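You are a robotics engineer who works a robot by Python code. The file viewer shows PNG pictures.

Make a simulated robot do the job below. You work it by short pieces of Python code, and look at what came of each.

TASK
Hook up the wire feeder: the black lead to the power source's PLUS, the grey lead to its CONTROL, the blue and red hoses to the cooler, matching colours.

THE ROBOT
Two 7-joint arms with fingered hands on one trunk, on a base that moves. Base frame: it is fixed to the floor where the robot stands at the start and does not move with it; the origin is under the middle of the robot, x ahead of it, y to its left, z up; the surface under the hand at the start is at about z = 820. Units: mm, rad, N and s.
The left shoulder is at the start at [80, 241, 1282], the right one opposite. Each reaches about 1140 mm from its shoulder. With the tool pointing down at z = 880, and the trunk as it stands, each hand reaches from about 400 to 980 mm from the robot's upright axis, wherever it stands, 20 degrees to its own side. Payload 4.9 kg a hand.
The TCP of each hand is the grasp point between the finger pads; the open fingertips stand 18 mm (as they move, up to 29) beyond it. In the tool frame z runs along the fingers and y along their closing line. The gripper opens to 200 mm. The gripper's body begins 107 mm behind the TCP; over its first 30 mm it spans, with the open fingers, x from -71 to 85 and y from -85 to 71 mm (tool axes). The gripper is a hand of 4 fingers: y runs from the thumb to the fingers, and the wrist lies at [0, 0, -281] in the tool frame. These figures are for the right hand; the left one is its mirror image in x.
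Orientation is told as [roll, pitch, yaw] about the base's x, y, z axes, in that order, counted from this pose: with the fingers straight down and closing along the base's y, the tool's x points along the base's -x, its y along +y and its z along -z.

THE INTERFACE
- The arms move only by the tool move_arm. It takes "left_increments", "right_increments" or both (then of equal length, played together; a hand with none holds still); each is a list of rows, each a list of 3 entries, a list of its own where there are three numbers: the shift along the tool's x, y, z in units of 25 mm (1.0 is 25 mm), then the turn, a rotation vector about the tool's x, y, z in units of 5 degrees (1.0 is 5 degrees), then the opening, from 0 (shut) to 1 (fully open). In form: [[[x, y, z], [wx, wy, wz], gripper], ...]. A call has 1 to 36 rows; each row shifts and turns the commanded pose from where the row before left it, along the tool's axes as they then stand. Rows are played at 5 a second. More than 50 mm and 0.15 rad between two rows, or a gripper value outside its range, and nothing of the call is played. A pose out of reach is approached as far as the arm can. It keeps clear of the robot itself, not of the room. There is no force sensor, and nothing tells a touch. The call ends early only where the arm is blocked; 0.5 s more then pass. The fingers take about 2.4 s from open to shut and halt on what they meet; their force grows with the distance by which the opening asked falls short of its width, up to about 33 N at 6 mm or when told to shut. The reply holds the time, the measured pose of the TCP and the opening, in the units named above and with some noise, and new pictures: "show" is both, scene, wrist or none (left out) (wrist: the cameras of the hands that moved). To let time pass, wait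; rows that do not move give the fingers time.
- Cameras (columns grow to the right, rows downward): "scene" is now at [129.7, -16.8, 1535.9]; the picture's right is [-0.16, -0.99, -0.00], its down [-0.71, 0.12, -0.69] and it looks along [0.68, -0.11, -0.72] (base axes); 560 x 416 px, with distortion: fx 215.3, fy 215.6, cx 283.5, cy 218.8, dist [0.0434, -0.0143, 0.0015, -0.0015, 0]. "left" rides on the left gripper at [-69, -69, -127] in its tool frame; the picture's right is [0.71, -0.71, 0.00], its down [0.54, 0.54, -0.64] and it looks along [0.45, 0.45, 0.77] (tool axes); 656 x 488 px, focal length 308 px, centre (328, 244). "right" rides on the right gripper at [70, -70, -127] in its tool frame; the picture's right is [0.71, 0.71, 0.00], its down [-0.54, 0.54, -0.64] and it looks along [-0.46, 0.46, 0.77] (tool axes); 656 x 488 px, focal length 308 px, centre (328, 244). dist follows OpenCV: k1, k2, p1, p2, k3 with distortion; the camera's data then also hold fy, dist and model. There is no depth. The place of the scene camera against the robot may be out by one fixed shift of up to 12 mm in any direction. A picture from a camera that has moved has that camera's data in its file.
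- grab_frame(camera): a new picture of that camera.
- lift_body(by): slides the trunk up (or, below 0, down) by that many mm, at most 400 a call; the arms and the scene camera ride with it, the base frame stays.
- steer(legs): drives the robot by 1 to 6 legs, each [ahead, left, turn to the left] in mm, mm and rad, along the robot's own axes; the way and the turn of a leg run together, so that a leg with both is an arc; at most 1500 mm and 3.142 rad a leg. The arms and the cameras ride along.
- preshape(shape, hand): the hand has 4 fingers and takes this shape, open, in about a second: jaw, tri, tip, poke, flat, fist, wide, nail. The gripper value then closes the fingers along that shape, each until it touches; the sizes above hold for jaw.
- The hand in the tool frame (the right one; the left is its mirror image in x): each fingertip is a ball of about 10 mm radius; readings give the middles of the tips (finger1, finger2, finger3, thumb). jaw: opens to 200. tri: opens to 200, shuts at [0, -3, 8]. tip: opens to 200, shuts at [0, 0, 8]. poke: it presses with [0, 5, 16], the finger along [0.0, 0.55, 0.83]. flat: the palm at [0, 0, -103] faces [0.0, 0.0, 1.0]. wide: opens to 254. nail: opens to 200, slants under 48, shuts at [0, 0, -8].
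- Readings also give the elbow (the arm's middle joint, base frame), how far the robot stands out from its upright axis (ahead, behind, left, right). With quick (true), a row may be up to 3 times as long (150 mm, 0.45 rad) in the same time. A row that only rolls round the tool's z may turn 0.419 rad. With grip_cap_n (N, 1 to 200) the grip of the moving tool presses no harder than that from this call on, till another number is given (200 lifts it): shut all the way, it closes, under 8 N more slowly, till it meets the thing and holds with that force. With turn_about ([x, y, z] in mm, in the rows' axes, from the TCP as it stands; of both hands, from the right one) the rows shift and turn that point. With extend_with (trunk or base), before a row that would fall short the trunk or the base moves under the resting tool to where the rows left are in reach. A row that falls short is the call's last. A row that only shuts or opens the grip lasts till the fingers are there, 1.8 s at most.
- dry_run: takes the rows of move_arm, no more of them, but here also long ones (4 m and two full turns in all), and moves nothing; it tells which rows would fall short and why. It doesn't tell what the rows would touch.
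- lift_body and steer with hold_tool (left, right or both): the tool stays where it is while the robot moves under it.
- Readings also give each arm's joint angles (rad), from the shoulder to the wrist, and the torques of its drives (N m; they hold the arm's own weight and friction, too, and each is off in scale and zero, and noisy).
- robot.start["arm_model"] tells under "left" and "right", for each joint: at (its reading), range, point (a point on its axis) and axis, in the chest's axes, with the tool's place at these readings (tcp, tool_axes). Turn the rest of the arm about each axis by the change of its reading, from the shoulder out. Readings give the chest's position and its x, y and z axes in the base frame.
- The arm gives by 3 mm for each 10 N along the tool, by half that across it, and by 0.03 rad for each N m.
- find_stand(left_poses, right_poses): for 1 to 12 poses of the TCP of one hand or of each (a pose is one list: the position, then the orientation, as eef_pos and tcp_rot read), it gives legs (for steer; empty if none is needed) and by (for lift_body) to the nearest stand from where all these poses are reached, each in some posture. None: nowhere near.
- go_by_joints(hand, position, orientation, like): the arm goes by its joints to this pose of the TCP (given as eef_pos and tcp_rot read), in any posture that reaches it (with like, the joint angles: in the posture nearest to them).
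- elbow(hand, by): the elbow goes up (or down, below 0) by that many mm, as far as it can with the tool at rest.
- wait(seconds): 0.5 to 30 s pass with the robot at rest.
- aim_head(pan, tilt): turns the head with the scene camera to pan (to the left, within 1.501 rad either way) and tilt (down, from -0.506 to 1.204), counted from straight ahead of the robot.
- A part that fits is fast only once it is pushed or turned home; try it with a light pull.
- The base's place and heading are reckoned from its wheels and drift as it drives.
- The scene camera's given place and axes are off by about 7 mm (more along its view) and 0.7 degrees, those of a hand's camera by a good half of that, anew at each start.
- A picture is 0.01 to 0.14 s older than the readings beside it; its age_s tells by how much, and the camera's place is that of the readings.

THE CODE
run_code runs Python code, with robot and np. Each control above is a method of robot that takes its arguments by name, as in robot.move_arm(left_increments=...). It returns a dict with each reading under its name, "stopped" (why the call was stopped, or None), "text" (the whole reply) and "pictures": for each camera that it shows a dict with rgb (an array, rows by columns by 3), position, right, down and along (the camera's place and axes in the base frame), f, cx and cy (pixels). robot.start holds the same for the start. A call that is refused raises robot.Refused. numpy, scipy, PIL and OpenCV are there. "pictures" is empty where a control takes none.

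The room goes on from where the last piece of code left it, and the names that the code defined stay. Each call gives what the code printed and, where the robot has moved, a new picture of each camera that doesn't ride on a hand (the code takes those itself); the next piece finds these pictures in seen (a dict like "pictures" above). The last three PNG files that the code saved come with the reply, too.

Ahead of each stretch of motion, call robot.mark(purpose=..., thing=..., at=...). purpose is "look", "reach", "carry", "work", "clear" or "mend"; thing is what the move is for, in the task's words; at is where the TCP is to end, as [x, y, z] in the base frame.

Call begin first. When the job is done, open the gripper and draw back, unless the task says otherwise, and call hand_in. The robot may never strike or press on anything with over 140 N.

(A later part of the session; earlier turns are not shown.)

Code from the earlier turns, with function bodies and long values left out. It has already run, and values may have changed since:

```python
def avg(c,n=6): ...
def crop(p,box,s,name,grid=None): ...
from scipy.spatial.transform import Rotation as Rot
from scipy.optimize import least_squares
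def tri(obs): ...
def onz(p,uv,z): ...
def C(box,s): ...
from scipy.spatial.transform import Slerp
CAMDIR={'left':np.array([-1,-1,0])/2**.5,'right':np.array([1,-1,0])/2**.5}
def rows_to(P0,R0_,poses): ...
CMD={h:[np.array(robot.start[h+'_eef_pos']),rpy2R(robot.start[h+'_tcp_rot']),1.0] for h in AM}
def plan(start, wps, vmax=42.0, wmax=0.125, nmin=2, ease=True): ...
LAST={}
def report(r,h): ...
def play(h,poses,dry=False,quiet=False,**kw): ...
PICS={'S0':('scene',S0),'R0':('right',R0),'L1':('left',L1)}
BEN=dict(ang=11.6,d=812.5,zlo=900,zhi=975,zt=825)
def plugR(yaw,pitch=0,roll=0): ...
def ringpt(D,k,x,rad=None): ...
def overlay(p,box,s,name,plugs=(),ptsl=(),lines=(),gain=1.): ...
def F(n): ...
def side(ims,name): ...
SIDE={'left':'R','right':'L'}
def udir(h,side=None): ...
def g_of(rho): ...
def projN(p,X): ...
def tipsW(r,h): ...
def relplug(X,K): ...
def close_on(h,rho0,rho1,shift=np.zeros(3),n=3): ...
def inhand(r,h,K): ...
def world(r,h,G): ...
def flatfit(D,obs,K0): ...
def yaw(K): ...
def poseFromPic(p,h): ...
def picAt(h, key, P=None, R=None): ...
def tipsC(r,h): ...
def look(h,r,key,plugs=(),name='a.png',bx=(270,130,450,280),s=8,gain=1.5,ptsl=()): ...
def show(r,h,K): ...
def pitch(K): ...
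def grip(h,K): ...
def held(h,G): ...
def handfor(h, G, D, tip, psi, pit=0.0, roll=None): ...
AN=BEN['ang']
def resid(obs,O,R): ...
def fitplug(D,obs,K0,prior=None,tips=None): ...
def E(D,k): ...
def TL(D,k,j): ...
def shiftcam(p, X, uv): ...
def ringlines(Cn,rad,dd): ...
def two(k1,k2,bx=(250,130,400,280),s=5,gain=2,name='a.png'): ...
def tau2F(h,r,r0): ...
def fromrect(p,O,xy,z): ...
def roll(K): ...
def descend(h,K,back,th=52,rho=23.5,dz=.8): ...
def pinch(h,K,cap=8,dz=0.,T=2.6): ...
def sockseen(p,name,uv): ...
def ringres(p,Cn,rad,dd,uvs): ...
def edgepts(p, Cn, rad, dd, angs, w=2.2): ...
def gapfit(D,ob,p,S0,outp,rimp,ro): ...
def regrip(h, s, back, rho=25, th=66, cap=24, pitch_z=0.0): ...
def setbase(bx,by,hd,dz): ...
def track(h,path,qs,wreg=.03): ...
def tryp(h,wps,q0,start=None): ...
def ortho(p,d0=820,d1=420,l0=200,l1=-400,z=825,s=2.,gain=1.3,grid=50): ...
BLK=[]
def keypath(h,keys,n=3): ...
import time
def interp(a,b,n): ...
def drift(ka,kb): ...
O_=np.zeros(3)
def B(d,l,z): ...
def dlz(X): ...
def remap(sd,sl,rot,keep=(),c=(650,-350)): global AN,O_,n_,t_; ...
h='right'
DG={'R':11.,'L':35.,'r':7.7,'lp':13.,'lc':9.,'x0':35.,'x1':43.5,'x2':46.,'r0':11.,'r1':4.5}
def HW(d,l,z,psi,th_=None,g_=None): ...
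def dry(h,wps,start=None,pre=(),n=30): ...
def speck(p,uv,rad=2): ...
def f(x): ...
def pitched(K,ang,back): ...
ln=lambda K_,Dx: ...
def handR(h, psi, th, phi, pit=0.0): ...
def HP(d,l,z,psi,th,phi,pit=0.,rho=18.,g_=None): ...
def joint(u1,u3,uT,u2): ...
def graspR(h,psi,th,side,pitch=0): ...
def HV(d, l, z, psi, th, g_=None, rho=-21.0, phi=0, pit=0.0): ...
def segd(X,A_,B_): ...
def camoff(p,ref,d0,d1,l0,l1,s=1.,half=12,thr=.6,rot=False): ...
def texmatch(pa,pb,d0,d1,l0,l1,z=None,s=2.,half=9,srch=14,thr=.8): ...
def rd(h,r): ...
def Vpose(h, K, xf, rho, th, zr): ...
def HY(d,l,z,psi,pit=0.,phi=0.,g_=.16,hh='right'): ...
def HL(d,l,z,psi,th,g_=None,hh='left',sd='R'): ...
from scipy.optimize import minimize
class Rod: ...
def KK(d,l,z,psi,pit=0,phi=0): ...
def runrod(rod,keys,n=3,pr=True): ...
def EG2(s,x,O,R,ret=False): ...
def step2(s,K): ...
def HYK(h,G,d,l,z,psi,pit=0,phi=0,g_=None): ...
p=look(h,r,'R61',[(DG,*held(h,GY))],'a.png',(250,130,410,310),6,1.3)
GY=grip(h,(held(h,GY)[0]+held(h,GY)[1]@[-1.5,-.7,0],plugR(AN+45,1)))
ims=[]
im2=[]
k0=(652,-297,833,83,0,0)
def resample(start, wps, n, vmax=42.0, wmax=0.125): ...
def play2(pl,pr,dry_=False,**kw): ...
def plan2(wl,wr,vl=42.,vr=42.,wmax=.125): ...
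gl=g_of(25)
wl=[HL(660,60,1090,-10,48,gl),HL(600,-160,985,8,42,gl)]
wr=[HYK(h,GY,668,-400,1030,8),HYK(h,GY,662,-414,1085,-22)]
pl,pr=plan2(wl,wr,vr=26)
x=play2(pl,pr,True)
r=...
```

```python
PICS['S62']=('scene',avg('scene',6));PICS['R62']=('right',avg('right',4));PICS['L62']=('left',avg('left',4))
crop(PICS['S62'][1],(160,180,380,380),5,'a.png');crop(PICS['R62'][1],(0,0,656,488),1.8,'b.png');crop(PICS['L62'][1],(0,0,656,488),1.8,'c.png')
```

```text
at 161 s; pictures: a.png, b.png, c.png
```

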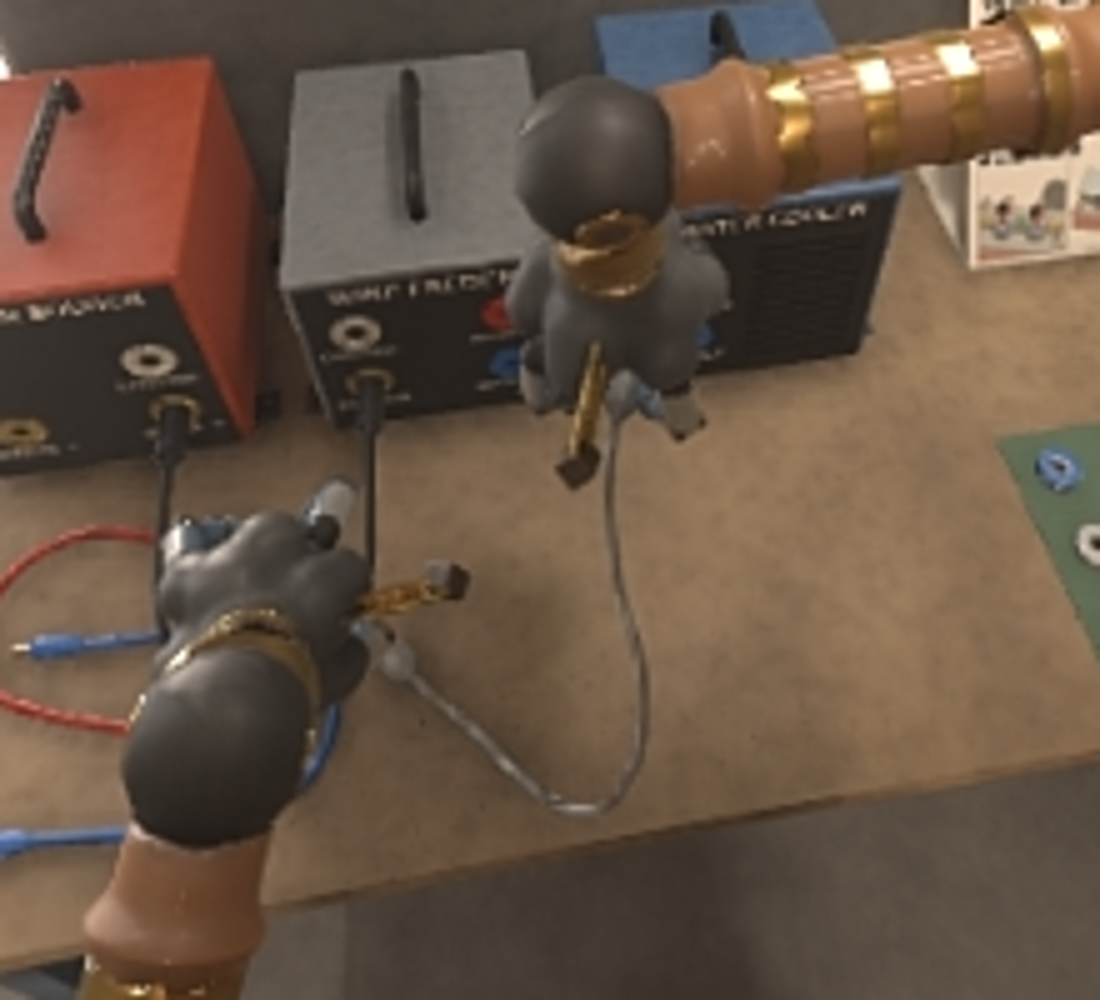

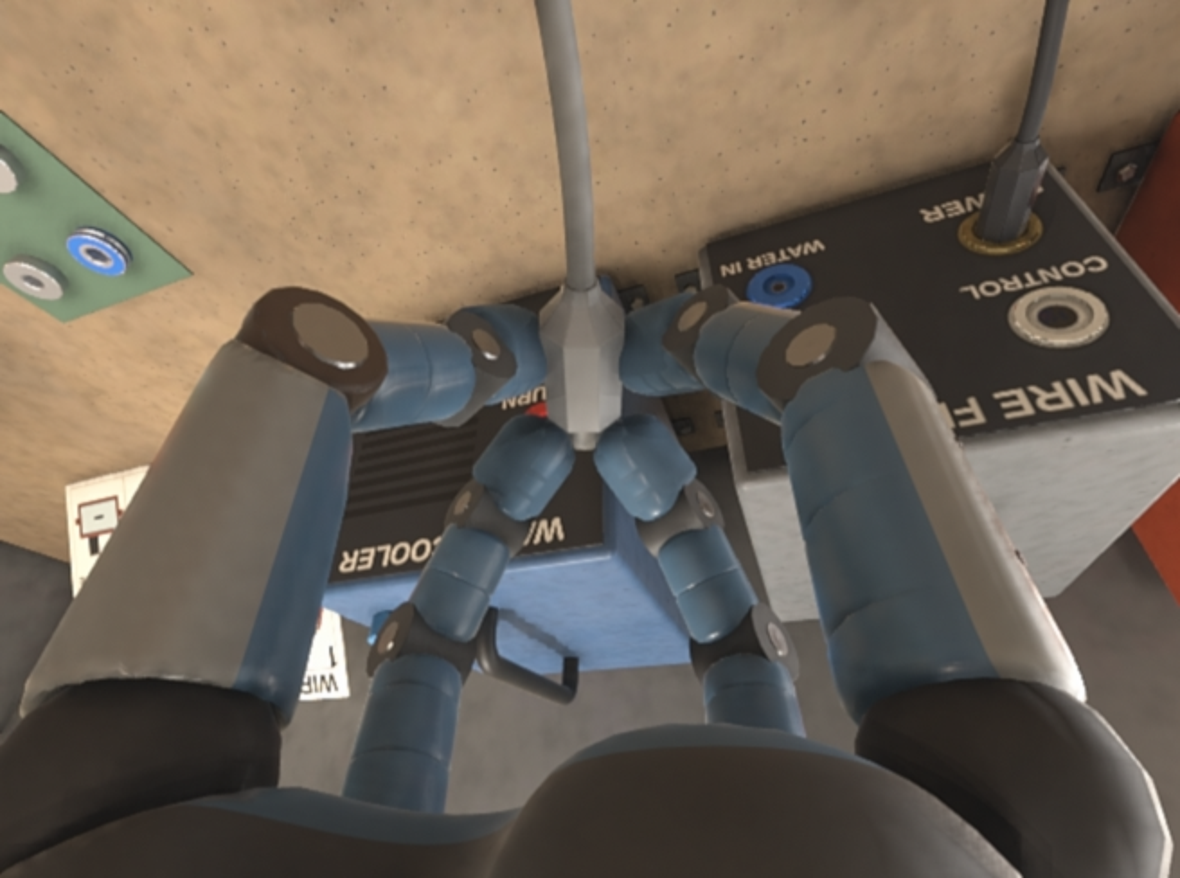

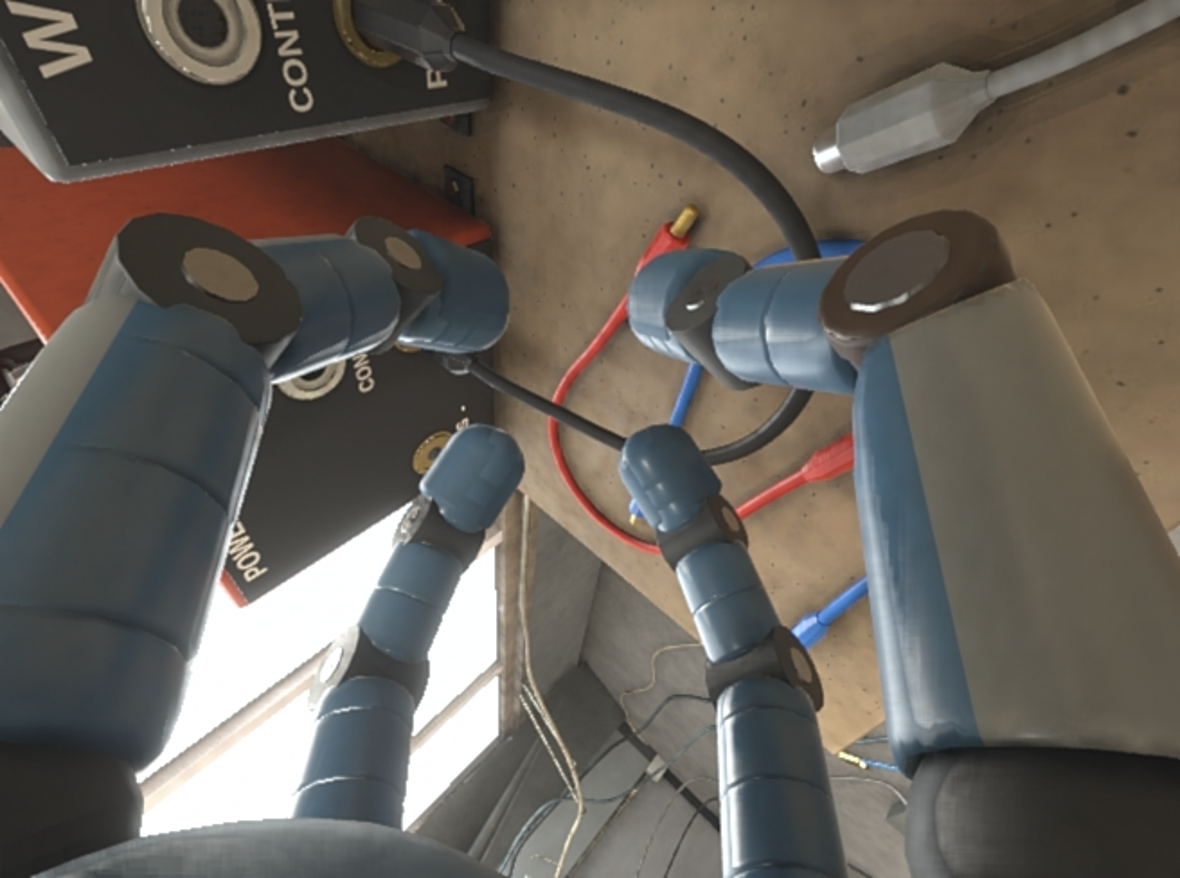

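```python
pL=picAt('left','L62');pS=F('S62');print(poseFromPic(PICS['L62'][1],'left')[0]-CMD['left'][0]);camoff(pL,F('R39'),800,430,-100,-400)
cL=C((0,0,656,488),1.8);cS=C((160,180,380,380),5)
Xt,e=tri([(pL,cL(995,84)),(pS,cS(408,674))]);print(dlz(Xt),e);print(dlz(onz(pL,cL(820,160),829)))
tip=onz(pL,cL(820,160),829);a=(tip-Xt)/np.linalg.norm(tip-Xt);KX=(tip-a*12,plugR(np.degrees(np.arctan2(a[1],a[0])),np.degrees(np.arcsin(a[2]))));print(np.linalg.norm(tip-Xt),yaw(KX)-AN,pitch(KX))
bx=(440,10,600,110);side([overlay(pL,bx,5,None,gain=1.2),overlay(pL,bx,5,None,[(DG,*KX)],gain=1.2)],'a.png')
overlay(pS,(220,290,290,350),12,'b.png',[(DG,*KX)],ptsl=[KX[0]-KX[1][:,0]*x for x in (80,120,160)])
```

```text
[ 0.33  2.46 -0.74]
14 camera offset d,l,z [0.5  3.27 0.77] rot [ 0.01 -0.01  0.07] sd [0.74 0.72 0.96] rms 1.05
[ 566.43 -225.44  850.49] [2.991414279397286, 2.9914142793972824]
[ 614.73 -188.54  829.  ]
64.47126810161065 37.37328123726518 -19.468622728492196
at 161 s; pictures: a.png, b.png
```

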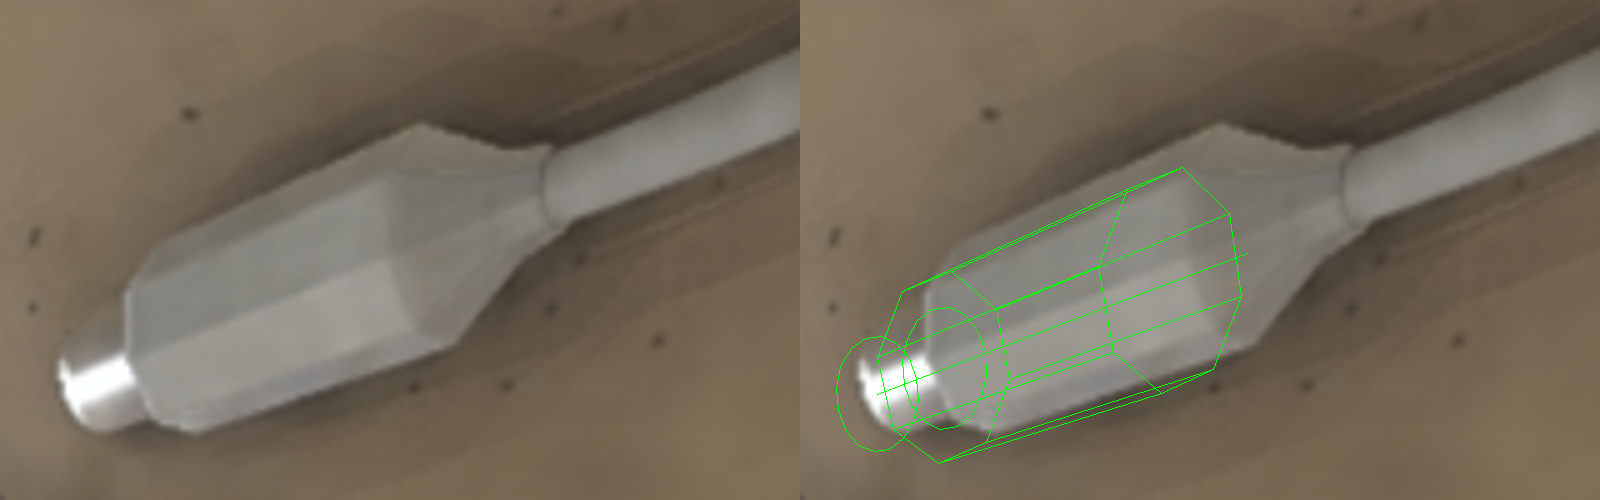

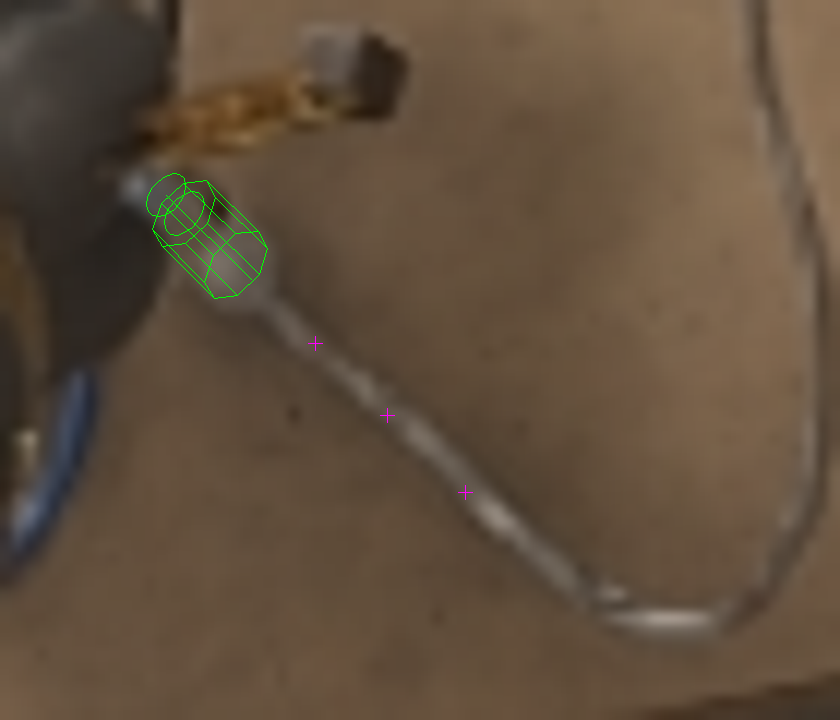

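```python
CMD['left'][0]=CMD['left'][0]+np.array([.3,2.3,0]);pL=picAt('left','L62');c=C(bx,5)
ob=[(pL,ringpt(DG,7,-33),c(388,268),.6),(pL,ringpt(DG,6,-33),c(388,175),.6),(pL,ringpt(DG,5,-33),c(418,124),.6),(pL,ringpt(DG,0,-33),c(415,328),.8),(pL,ringpt(DG,1,-33),c(453,345),.6),(pL,ringpt(DG,6,0),c(128,292),.6),(pL,ringpt(DG,5,0),c(157,248),.8),(pL,ringpt(DG,1,0),c(195,432),.6),(pL,np.array([-45,0,0.]),c(560,185),.8)]
best=None
for ro in (-20,0,25,45):
    K0=(B(600,-203,836),plugR(AN+35,-20,ro));Kx=fitplug(DG,ob,K0,prior=[15,15,3,30,15,15]);print(dlz(Kx[0]),yaw(Kx)-AN,roll(Kx))
KX=Kx;side([overlay(pL,bx,5,None,gain=1.2),overlay(pL,bx,5,None,[(DG,*KX)],gain=1.2)],'a.png')
ims=[];RODS=[]
for Lg,Wp,mu in ((.19,.2,.5),(.2,.15,.5),(.18,.15,.4)):
    rod=Rod(Lg=Lg,Wp=Wp,side=1,mu=mu);rod.init(KK(*k0),B(577,-243,832),B(556,-297,832),via=[B(510,-470,825),B(570,-525,825)]);runrod(rod,[k0,(657,-312,875,77,0,0),(667,-366,960,45,1,0),(668,-400,1030,8,0,0),(662,-414,1085,-22,0,0)])
    pts=list(rod.X);ims.append(overlay(pS,(220,250,310,350),5,None,lines=list(zip(pts[:-1],pts[1:]))));RODS.append(rod)
side(ims,'b.png')
```

```text
fit d [  8.91   3.07  -1.7   -5.54 -10.38  -1.64] sd [1.16 0.56 1.27 1.01 0.8  0.56] res [-0.3 -1.5  0.1  0.1  0.5  0.1  0.3  1.2  1.2 -0.4 -1.1 -0.1 -0.5 -0.4  0.6  0.1 -1.2  1.3] yaw,pitch 50.7 -9.8
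[ 604.8  -196.83  830.47] 37.53114882332826 -24.903235354215596
fit d [  8.74   2.29  -2.44 -25.47 -10.53   0.2 ] sd [1.15 0.25 1.34 1.01 0.85 0.5 ] res [-0.3 -1.5  0.1  0.1  0.6  0.1  0.3  1.3  1.2 -0.4 -1.1 -0.1 -0.6 -0.4  0.6  0.2 -1.2  1.2] yaw,pitch 50.7 -9.8
[ 604.73 -196.89  830.72] 37.52549441240357 -24.892339135573543
fit d [  8.66   1.08  -3.09 -50.39 -10.46   2.53] sd [1.16 0.58 1.26 1.01 0.9  0.45] res [-0.3 -1.5  0.1  0.1  0.6  0.1  0.3  1.3  1.2 -0.3 -1.2 -0.1 -0.6 -0.4  0.6  0.2 -1.2  1.2] yaw,pitch 50.7 -9.9
[ 604.7  -196.92  830.83] 37.51611042943116 -24.885630996407386
fit d [  8.74  -0.11  -3.34 -70.32 -10.2    4.44] sd [1.2  0.98 1.04 1.01 0.94 0.46] res [-0.3 -1.5  0.1  0.1  0.6  0.1  0.3  1.3  1.2 -0.4 -1.1 -0.1 -0.6 -0.4  0.6  0.1 -1.2  1.2] yaw,pitch 50.7 -9.8
[ 604.73 -196.9   830.72] 37.51141777446908 -24.87729824319226
(657, -312, 875, 77, 0, 0) X shoulder [ 573. -260.  832.] head 67 pitch 2  apex [ 528. -523.  828.]  M/w(roll,pitch,yaw) [-0.01 -0.03  0.01]
(667, -366, 960, 45, 1, 0) X shoulder [ 577. -264.  832.] head 57 pitch 1  apex [ 474. -511.  858.]  M/w(roll,pitch,yaw) [-0.02 -0.05  0.01]
(668, -400, 1030, 8, 0, 0) X shoulder [ 590. -261.  831.] head 37 pitch -8  apex [ 421. -444.  925.]  M/w(roll,pitch,yaw) [-0.02 -0.06  0.02]
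(662, -414, 1085, -22, 0, 0) X shoulder [ 630. -245.  832.] head 13 pitch -24  apex [ 421. -334.  982.]  M/w(roll,pitch,yaw) [-0.02 -0.06  0.02]
(657, -312, 875, 77, 0, 0) X shoulder [ 572. -264.  832.] head 66 pitch 2  apex [ 529. -525.  829.]  M/w(roll,pitch,yaw) [-0.01 -0.03  0.01]
(667, -366, 960, 45, 1, 0) X shoulder [ 577. -268.  832.] head 56 pitch 2  apex [ 473. -513.  861.]  M/w(roll,pitch,yaw) [-0.02 -0.05  0.01]
(668, -400, 1030, 8, 0, 0) X shoulder [ 601. -258.  831.] head 32 pitch -12  apex [ 417. -426.  931.]  M/w(roll,pitch,yaw) [-0.02 -0.06  0.01]
(662, -414, 1085, -22, 0, 0) X shoulder [ 648. -250.  833.] head 6 pitch -27  apex [ 429. -314.  984.]  M/w(roll,pitch,yaw) [-0.02 -0.07  0.01]
(657, -312, 875, 77, 0, 0) X shoulder [ 573. -263.  833.] head 67 pitch 2  apex [ 530. -524.  827.]  M/w(roll,pitch,yaw) [-0.   -0.03  0.01]
(667, -366, 960, 45, 1, 0) X shoulder [ 577. -267.  832.] head 57 pitch 1  apex [ 476. -514.  857.]  M/w(roll,pitch,yaw) [-0.01 -0.04  0.01]
(668, -400, 1030, 8, 0, 0) X shoulder [ 603. -252.  831.] head 39 pitch -3  apex [ 431. -440.  909.]  M/w(roll,pitch,yaw) [-0.02 -0.06  0.01]
(662, -414, 1085, -22, 0, 0) X shoulder [ 654. -235.  832.] head 17 pitch -18  apex [ 435. -335.  961.]  M/w(roll,pitch,yaw) [-0.02 -0.06  0.01]
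at 161 s; pictures: a.png, b.png
```

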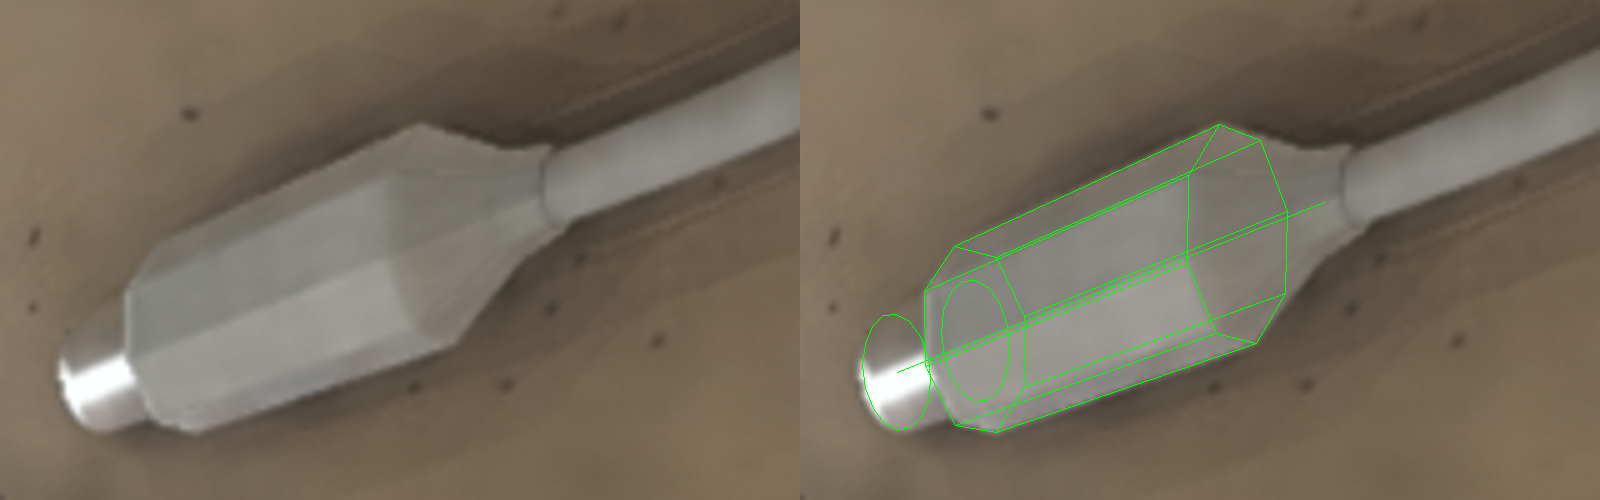

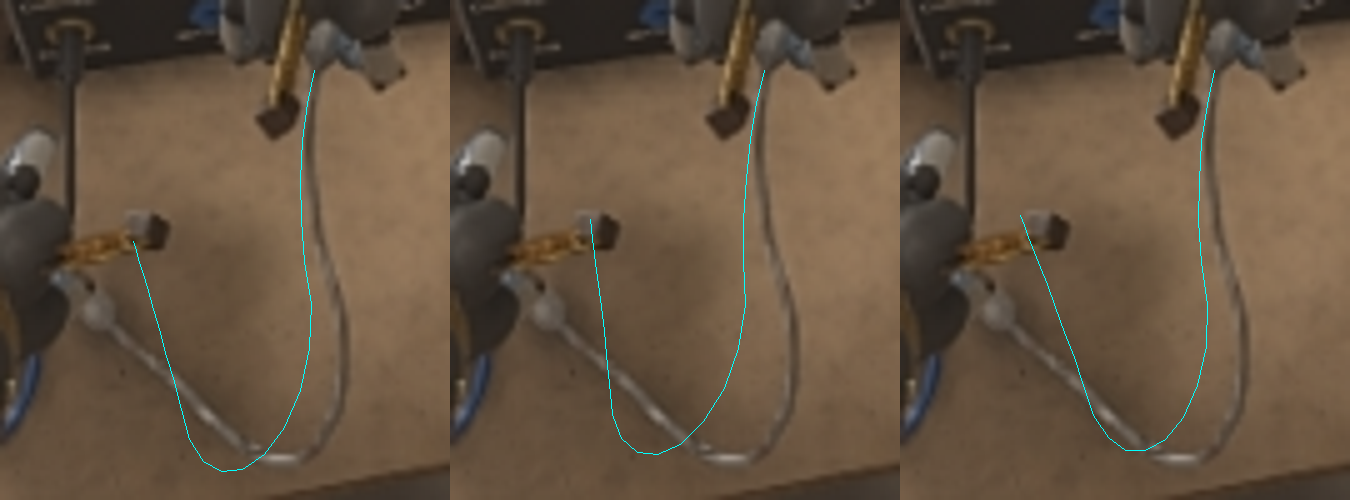

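```python
def mkrod(Lg,Wp,cf,gj,mu=.6,side=1,**kw):
    rod=Rod(Lg=Lg,Wp=Wp,side=side,mu=mu,gj=gj,**kw);rod.rest=rod.rest*cf;return rod
def pinned(rod,K,tip,w0):
    rod.w=w0.copy();P,pl,_=rod.shape(rod.w,K[0]/1000,K[1]);X=np.r_[P,pl];X[-1,:2]=tip[:2]/1000;Nf=np.zeros(len(X));Nf[-1]=1./rod.mu;rod.prev=(X,Nf)
    rod.w=minimize(rod.EG,rod.w.ravel(),args=(K[0]/1000,K[1]),jac=True,method='L-BFGS-B',options=dict(maxiter=800,maxcor=30,ftol=1e-13,gtol=1e-7)).x.reshape(-1,3)
    X,Nf,M,Fy=rod.EG(rod.w.ravel(),K[0]/1000,K[1],True);rod.X=X*1000;rod.M=M;rod.Fy=Fy;rod.prev=(X,Nf);return rod
def curved(p,X,uvs):
    U=projN(p,X);out=[]
    for uv in uvs:
        A_,D_=U[:-1],np.diff(U,axis=0);t=np.clip(((uv-A_)*D_).sum(1)/(D_**2).sum(1),0,1);v=uv-A_-t[:,None]*D_;j=np.linalg.norm(v,axis=1).argmin();out.append(np.sign(np.cross(D_[j],v[j]))*np.linalg.norm(v[j]))
    return np.array(out)
cS=C((160,180,380,380),5);uS=np.array([cS(*x) for x in [(460,720),(510,768),(555,803),(600,805),(630,775),(644,700),(630,620),(614,550),(611,470)]])
pR=picAt('right','R62');uR=np.array([cL(*x) for x in [(553,5),(566,100),(577,200)]]);uL=np.array([cL(*x) for x in [(1080,52),(1170,8)]])
KY=held('right',GY);KY=(KY[0],plugR(AN-21,2));tipX=KX[0]+KX[1][:,0]*12;w0=RODS[0].w.copy();base_rest=RODS[0].rest.copy()
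def f(x):
    rod=mkrod(*x[:4]);pinned(rod,KY,tipX,w0+np.c_[np.zeros((21,2)),base_rest-rod.rest]);a=rod.X[-1]-rod.X[20];a/=np.linalg.norm(a)
    return np.r_[curved(pS,rod.X[:21],uS)/.8,curved(pR,rod.X[:6],uR)/6,curved(pL,rod.X[15:21],uL)/3,(a-KX[1][:,0])*40,(x[1]-.25)/.15,(x[3]-.8)/.4]
t0=time.time();s_=least_squares(f,[.19,.25,.9,.8],diff_step=.03,max_nfev=15);print(s_.x,s_.fun.round(1),time.time()-t0)
rod=mkrod(*s_.x);pinned(rod,KY,tipX,w0+np.c_[np.zeros((21,2)),base_rest-rod.rest]);print(rod.info(),'force on Y',dlz(rod.Fy+O_),'N',rod.prev[1][-4:])
pts=list(rod.X);overlay(pS,(220,250,310,350),8,'b.png',lines=list(zip(pts[:-1],pts[1:])))
```

```text
[0.17 0.22 0.88 1.1 ] [ 0.4  0.3  0.5  0.6  0.3  0.  -0.8 -0.6 -0.5 -0.5 -0.6 -0.6 -0.9  0.1 -0.4  0.4  0.2 -0.2  0.7] 6.260390996932983
X shoulder [ 605. -197.  831.] head 38 pitch -10  apex [ 435. -375.  942.]  M/w(roll,pitch,yaw) [-0.02 -0.06  0.02] force on Y [-0.08 -0.08 -0.44] N [0.   0.   0.27 0.  ]
at 161 s; pictures: b.png
```

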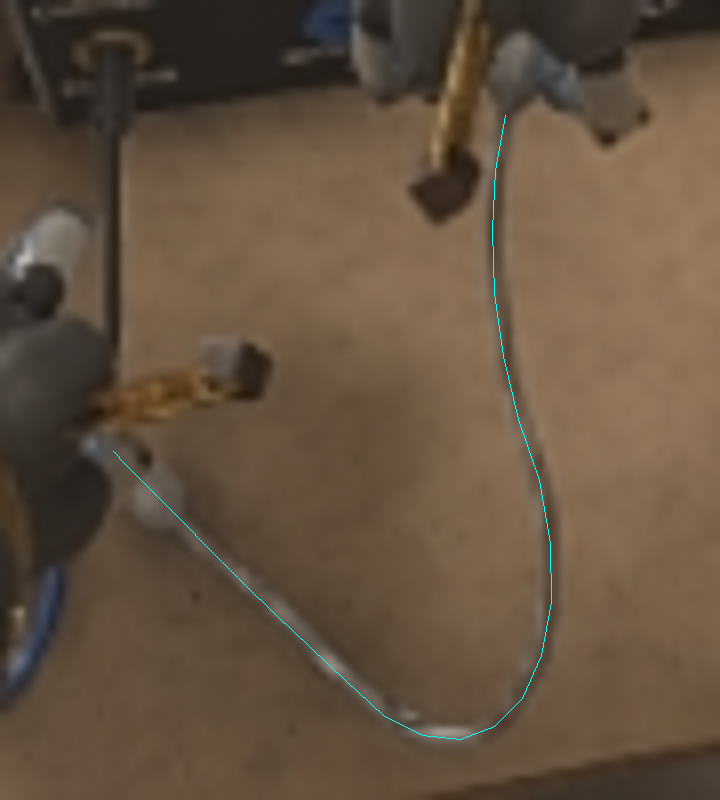

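```python
import copy
PG=s_.x.copy();rod.mu=.42;ROD0=copy.deepcopy(rod);kc=(661,-414,1085,-21,2,0)
for keys in ([(662,-480,1130,-28,0,0),(662,-540,1150,-35,0,0)],[(662,-480,1130,-35,0,0),(640,-560,1130,-55,0,0)],[(662,-480,1140,-28,-5,0),(680,-540,1170,-35,-10,0)],[(662,-500,1130,-21,0,0),(670,-580,1170,-21,0,0),(670,-520,1150,-35,0,0)],[(662,-500,1150,-25,0,0),(670,-520,1230,-25,0,0)]):
    rod=copy.deepcopy(ROD0);print('-');runrod(rod,[kc]+keys,n=5)
```

```text
-
(662, -480, 1130, -28, 0, 0) X shoulder [ 607. -197.  832.] head 53 pitch -20  apex [ 466. -397.  970.]  M/w(roll,pitch,yaw) [-0.01 -0.07  0.01]
(662, -540, 1150, -35, 0, 0) X shoulder [ 613. -231.  833.] head 57 pitch -25  apex [ 483. -432.  986.]  M/w(roll,pitch,yaw) [-0.01 -0.08  0.  ]
-
(662, -480, 1130, -35, 0, 0) X shoulder [ 608. -196.  832.] head 51 pitch -20  apex [ 464. -389.  975.]  M/w(roll,pitch,yaw) [-0.01 -0.07  0.01]
(640, -560, 1130, -55, 0, 0) X shoulder [ 611. -198.  832.] head 62 pitch -20  apex [ 487. -414.  969.]  M/w(roll,pitch,yaw) [-0.01 -0.07  0.01]
-
(662, -480, 1140, -28, -5, 0) X shoulder [ 607. -197.  833.] head 52 pitch -26  apex [ 467. -388.  990.]  M/w(roll,pitch,yaw) [-0.01 -0.08 -0.  ]
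(680, -540, 1170, -35, -10, 0) X shoulder [ 622. -263.  835.] head 51 pitch -39  apex [ 491. -426. 1031.]  M/w(roll,pitch,yaw) [-0.01 -0.08 -0.  ]
-
(662, -500, 1130, -21, 0, 0) X shoulder [ 604. -212.  832.] head 56 pitch -20  apex [ 470. -423.  965.]  M/w(roll,pitch,yaw) [-0.01 -0.08 -0.01]
(670, -580, 1170, -21, 0, 0) X shoulder [ 600. -319.  834.] head 56 pitch -31  apex [ 476. -511. 1004.]  M/w(roll,pitch,yaw) [-0.01 -0.08 -0.  ]
(670, -520, 1150, -35, 0, 0) X shoulder [ 619. -303.  833.] head 31 pitch -30  apex [ 453. -434. 1013.]  M/w(roll,pitch,yaw) [-0.02 -0.06  0.02]
-
(662, -500, 1150, -25, 0, 0) X shoulder [ 606. -215.  833.] head 56 pitch -25  apex [ 473. -416.  984.]  M/w(roll,pitch,yaw) [-0.01 -0.08 -0.  ]
(670, -520, 1230, -25, 0, 0) X shoulder [ 603. -312.  837.] head 46 pitch -49  apex [ 481. -447. 1060.]  M/w(roll,pitch,yaw) [-0.02 -0.08 -0.  ]
at 161 s; pictures: none, as the robot has not moved
```

```python
keys=[(665,-490,1140,-26,0,0),(685,-545,1205,-32,-3,0)]
rod=copy.deepcopy(ROD0);runrod(rod,[kc]+keys,n=5)
h='right';wr=[HYK(h,GY,*k) for k in keys];ps=plan(CMD[h],wr,vmax=24);x=play(h,ps,dry=True)
if 'every row' in x['text']:
    robot.mark(purpose='carry',thing='grey lead',at=wr[-1][0].round().tolist())
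    r=play(h,ps)
```

```text
(665, -490, 1140, -26, 0, 0) X shoulder [ 607. -198.  832.] head 57 pitch -23  apex [ 475. -404.  976.]  M/w(roll,pitch,yaw) [-0.01 -0.08 -0.  ]
(685, -545, 1205, -32, -3, 0) X shoulder [ 622. -296.  836.] head 50 pitch -44  apex [ 498. -448. 1046.]  M/w(roll,pitch,yaw) [-0.01 -0.08 -0.  ]
10 ['every row is in reach']
right t 163.9 stopped None pos [ 781.9 -373.1 1216.5] err [ 1.37 -0.05 -0.79] rot err deg [0.06 0.01 0.17] w 35.9
  q [0.918, 1.58, -1.548, 2.22, 1.367, -1.635, 1.028] elbow [657.9, -764.2, 1485.9] chest z 1480.0
  tips [[24.5, 1.5, 7.5], [1.6, 18.8, 2.3], [-18.3, 0.7, 4.8], [-0.1, -24.7, 6.6]]
at 164 s; pictures: scene
```

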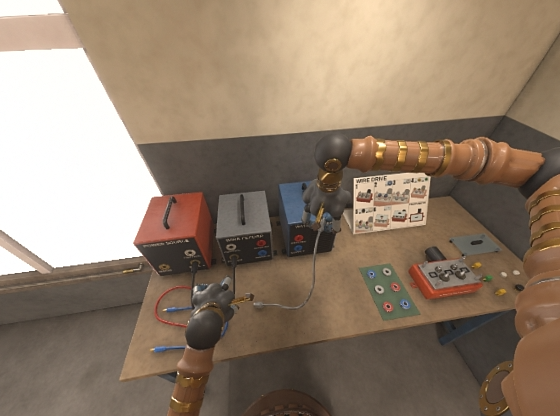

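```python
PICS['S63']=('scene',avg('scene',6));PICS['R63']=('right',avg('right',4));PICS['L63']=('left',avg('left',4))
pts=list(rod.X);overlay(F('S63'),(180,180,400,380),5,'a.png',lines=list(zip(pts[:-1],pts[1:])));crop(PICS['R63'][1],(200,100,450,330),3,'b.png');crop(PICS['L63'][1],(0,0,656,488),1.8,'c.png')
```

```text
at 164 s; pictures: a.png, b.png, c.png
```

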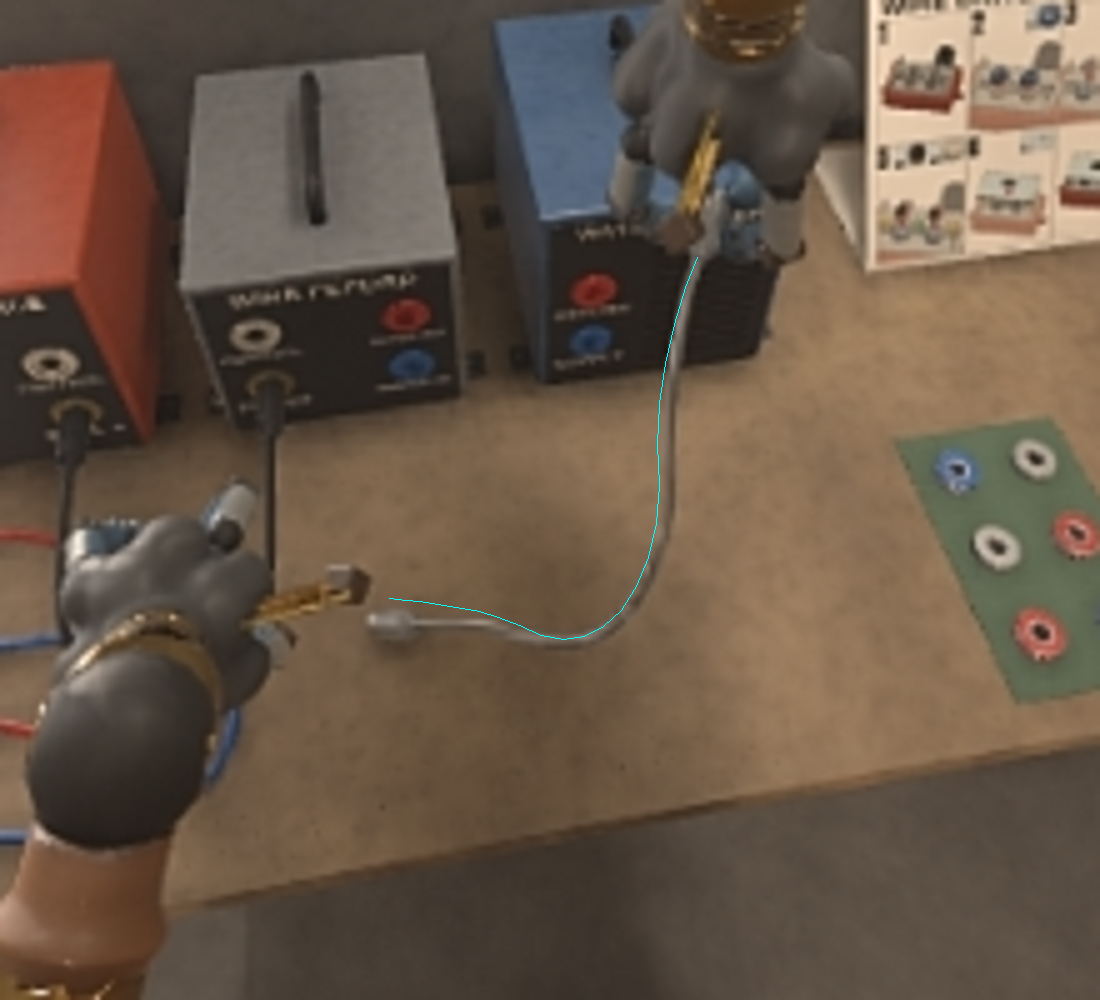

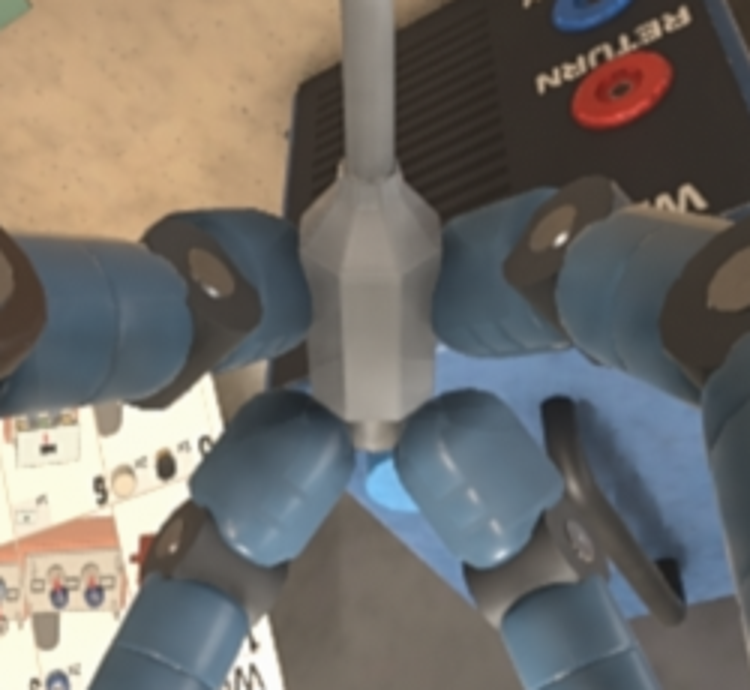

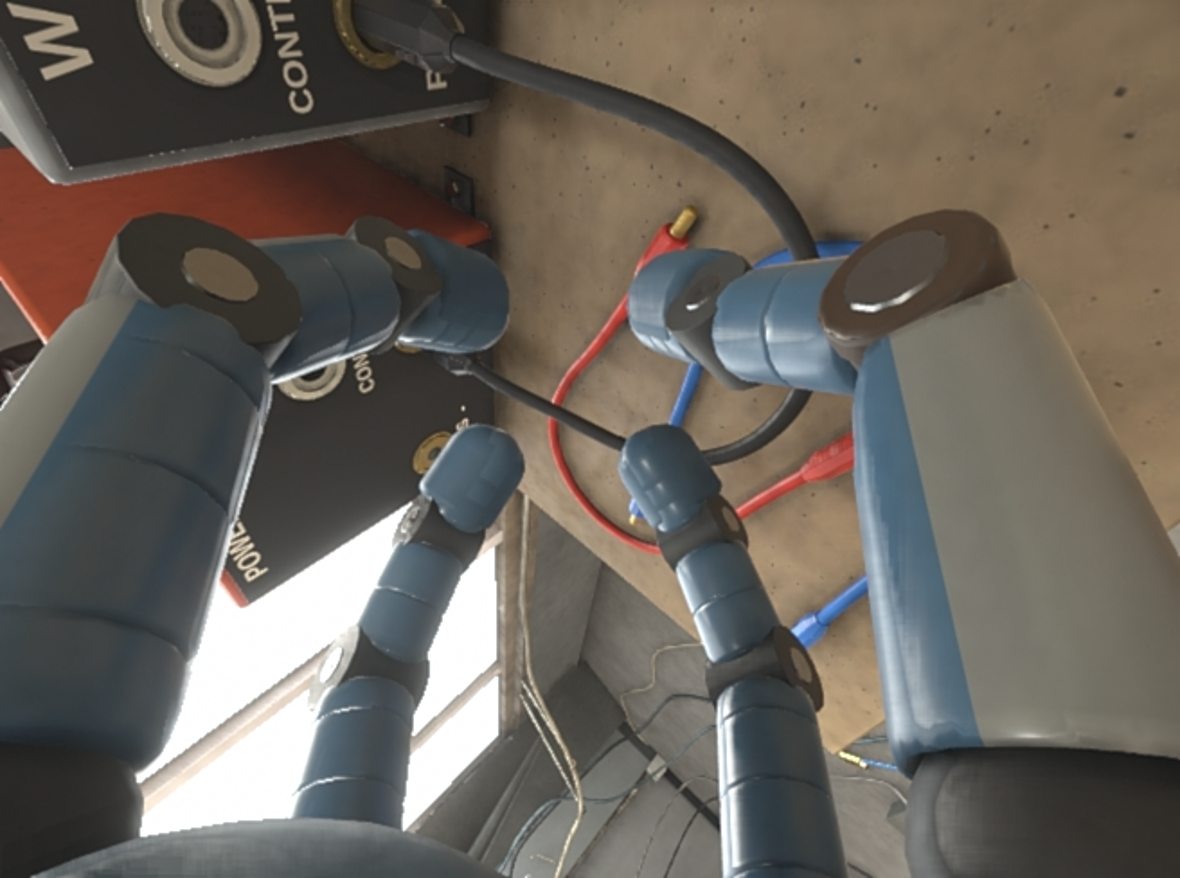

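```python
pS=F('S63');cS=C((180,180,400,380),5);tipX=onz(pS,cS(372,626),827)-np.array([0,0,0.]);print(dlz(tipX))
tipX=tipX+B(2.5,1,0)-O_   # the scene camera reads about this much short here
KY=held('right',GY);pinned(rod,KY,tipX,rod.w.copy());print(rod.info())
def rodX(rod,K):
    P,pl,Fs=rod.shape(rod.w,K[0]/1000,K[1]);Fm=Fs[-1];return pl[2]*1000,np.c_[-Fm[:,0],-Fm[:,1],Fm[:,2]]
KX=rodX(rod,KY);print(yaw(KX)-AN,pitch(KX),roll(KX))
def truegrip(h,K,phi,xc=-21.5,th=66,sd=None):
    Rk=plugR(yaw(K),pitch(K),phi);R_=Rk@graspR(h,0,th,sd or SIDE[h]);return K[0]+Rk[:,0]*xc-R_[:,2]*8,R_
def handpts(h,P,R,rho):
    r_=rho*2**.5;f=(r_-25)/85;pts=[]
    for ax in ([1,0],[0,1],[-1,0],[0,-1]):
        J=[(r_,8,10),(42.5+(r_-25)*.75,-16.5-4*f,11),(63.4+(r_-25)*.36,-46.5-11*f,12),(58,-107,14)]
        for (r0,z0,a0),(r1,z1,a1) in zip(J[:-1],J[1:]):
            for t in (0,.33,.66): pts.append([ax[0]*(r0+(r1-r0)*t),ax[1]*(r0+(r1-r0)*t),z0+(z1-z0)*t,a0+(a1-a0)*t])
        pts.append([ax[0]*46,ax[1]*46,-126,26])
    cd=CAMDIR[h];pts+=[[0,0,-140,42],[0,0,-185,40],[0,0,-230,36],[0,0,-281,44],[*(cd*104)[:2],-133,20],[*(cd*75)[:2],-145,12],[*(cd*118)[:2],-150,14]]
    pts=np.array(pts);return P+pts[:,:3]@R.T,pts[:,3]
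def dens(X,n=6): X=np.array(X);t=np.linspace(0,len(X)-1,(len(X)-1)*n+1);return np.stack([np.interp(t,range(len(X)),X[:,i]) for i in range(3)],1)
BLKW=dens([B(*x) for x in [(813,-28.5,896)]+[BLK[i] for i in range(14) if i!=7]+[(813,-199,896)]])
BOX=[(816,1100,-76,145,1046),(816,1100,-370,-157,1046),(816,1100,-680,-453,1079)]
def clear(h,P,R,rho,cables={},pr=True):
    X,rad=handpts(h,P,R,rho);q=dlz(X);out={'bench':(X[:,2]-rad-BEN['zt'])[q[:,0]>425].min()}
    out['box']=min((np.linalg.norm(np.maximum(np.maximum([b[0],b[2],0]-q,q-[b[1],b[3],b[4]]),0),axis=1)-rad).min() for b in BOX)
    for k,Cc in dict(cables,black=BLKW).items(): out[k]=(np.linalg.norm(X[:,None]-Cc[None],axis=2).min(1)-rad-4.5).min()
    if pr: print({k:round(float(v),1) for k,v in out.items()})
    return out
for phi in (0,-20,-35,-50):
    Pt,Rt=truegrip('left',KX,phi);print(phi,'wrist',dlz(Pt-Rt[:,2]*281).round(),end=' ');clear('left',Pt,Rt,25,{'grey':dens(rod.X[:19])})
    dry('left',[(Pt-Rt[:,2]*70,Rt,gl),(Pt,Rt,gl),HL(660,-230,940,15,55),HL(740,-60,975,0,66),HL(790,-28,975,0,66)],n=36)
```

```text
[ 607.39 -272.58  827.  ]
X shoulder [ 605. -279.  836.] head 59 pitch -43  apex [ 500. -448. 1044.]  M/w(roll,pitch,yaw) [-0.01 -0.09 -0.  ]
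58.665244811166744 -43.304334237964966 -56.88715137158056
0 wrist [ 539. -388. 1118.] {'bench': 10.5, 'box': 139.9, 'grey': 7.9, 'black': 62.5}
24 ['every row is in reach']
-20 wrist [ 502. -371. 1113.] {'bench': 5.3, 'box': 147.5, 'grey': 5.9, 'black': 67.8}
27 ['every row is in reach']
-35 wrist [ 474. -365. 1102.] {'bench': 3.1, 'box': 164.8, 'grey': 4.7, 'black': 61.7}
30 ['every row is in reach']
-50 wrist [ 447. -365. 1087.] {'bench': 2.5, 'box': 182.4, 'grey': 4.0, 'black': 57.9}
33 ["left hand would fall short: row 13, 14 (row 13: the arm would meet the robot's body; short by 16.0 mm and 0.052 rad; another posture of the arm reaches the last pose; with extend_with the robot looks for a place from which the rows are in reach)"]
at 164 s; pictures: scene
```

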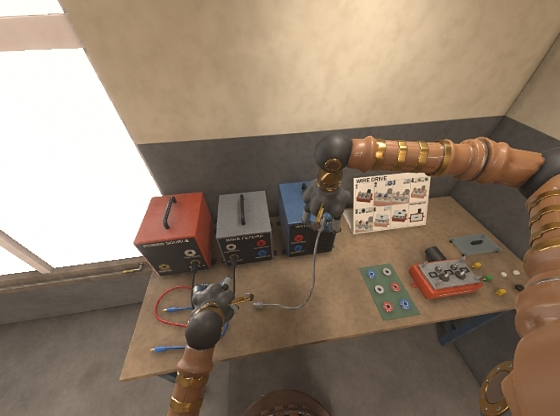

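```python
h='left';Pt,Rt=truegrip(h,KX,-20);Pl=Pt-Rt[:,2]*60+Rt@udir(h)*6
Rm=Slerp([0,1],Rot.from_matrix(np.array([CMD[h][1],Rt])))(.7).as_matrix()
ps=plan(CMD[h],[(B(590,-270,960),Rm,gl),(Pl,Rt,gl)],vmax=34)
print([{k:round(v) for k,v in clear(h,P_,R_,25,{'grey':dens(rod.X)},False).items()} for P_,R_,_ in ps[::2]])
robot.mark(purpose='reach',thing='grey lead',at=Pt.round().tolist())
r=play(h,ps)
```

```text
[{'bench': 131, 'box': 177, 'grey': 128, 'black': 68}, {'bench': 126, 'box': 174, 'grey': 95, 'black': 66}, {'bench': 118, 'box': 175, 'grey': 69, 'black': 75}, {'bench': 107, 'box': 177, 'grey': 53, 'black': 79}, {'bench': 82, 'box': 175, 'grey': 24, 'black': 84}, {'bench': 62, 'box': 168, 'grey': 11, 'black': 90}]
left t 166.7 stopped None pos [ 627.  -168.8  913.3] err [ 0.15 -2.83 -1.42] rot err deg [ 0.21 -0.12  0.29] w 51.3
  q [-0.265, -0.003, -0.496, 2.005, -0.471, -1.909, 2.69] elbow [212.1, -63.1, 1033.6] chest z 1480.7
  tips [[-35.5, -0.5, 8.5], [0.1, 35.0, 7.5], [35.3, -0.2, 7.7], [0.3, -34.9, 7.4]]
at 167 s; pictures: scene
```

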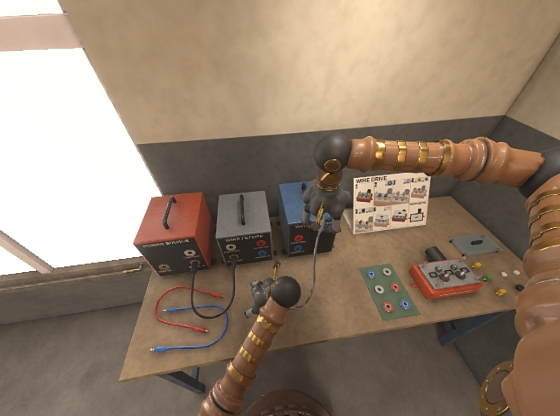

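```python
p=look(h,r,'L64',[(DG,*KX)],'a.png',(250,100,420,260),7,1.3);camoff(p,F('R39'),800,430,-100,-450)
PICS['S64']=('scene',avg('scene',6));crop(PICS['L64'][1],(0,0,656,488),1.8,'b.png')
```

```text
cam-derived err [ 0.99 -2.85 -2.15]
66 camera offset d,l,z [ 2.81 -0.48  0.11] rot [ 0.02 -0.09  0.45] sd [0.5  0.51 0.36] rms 0.94
at 167 s; pictures: a.png, b.png
```

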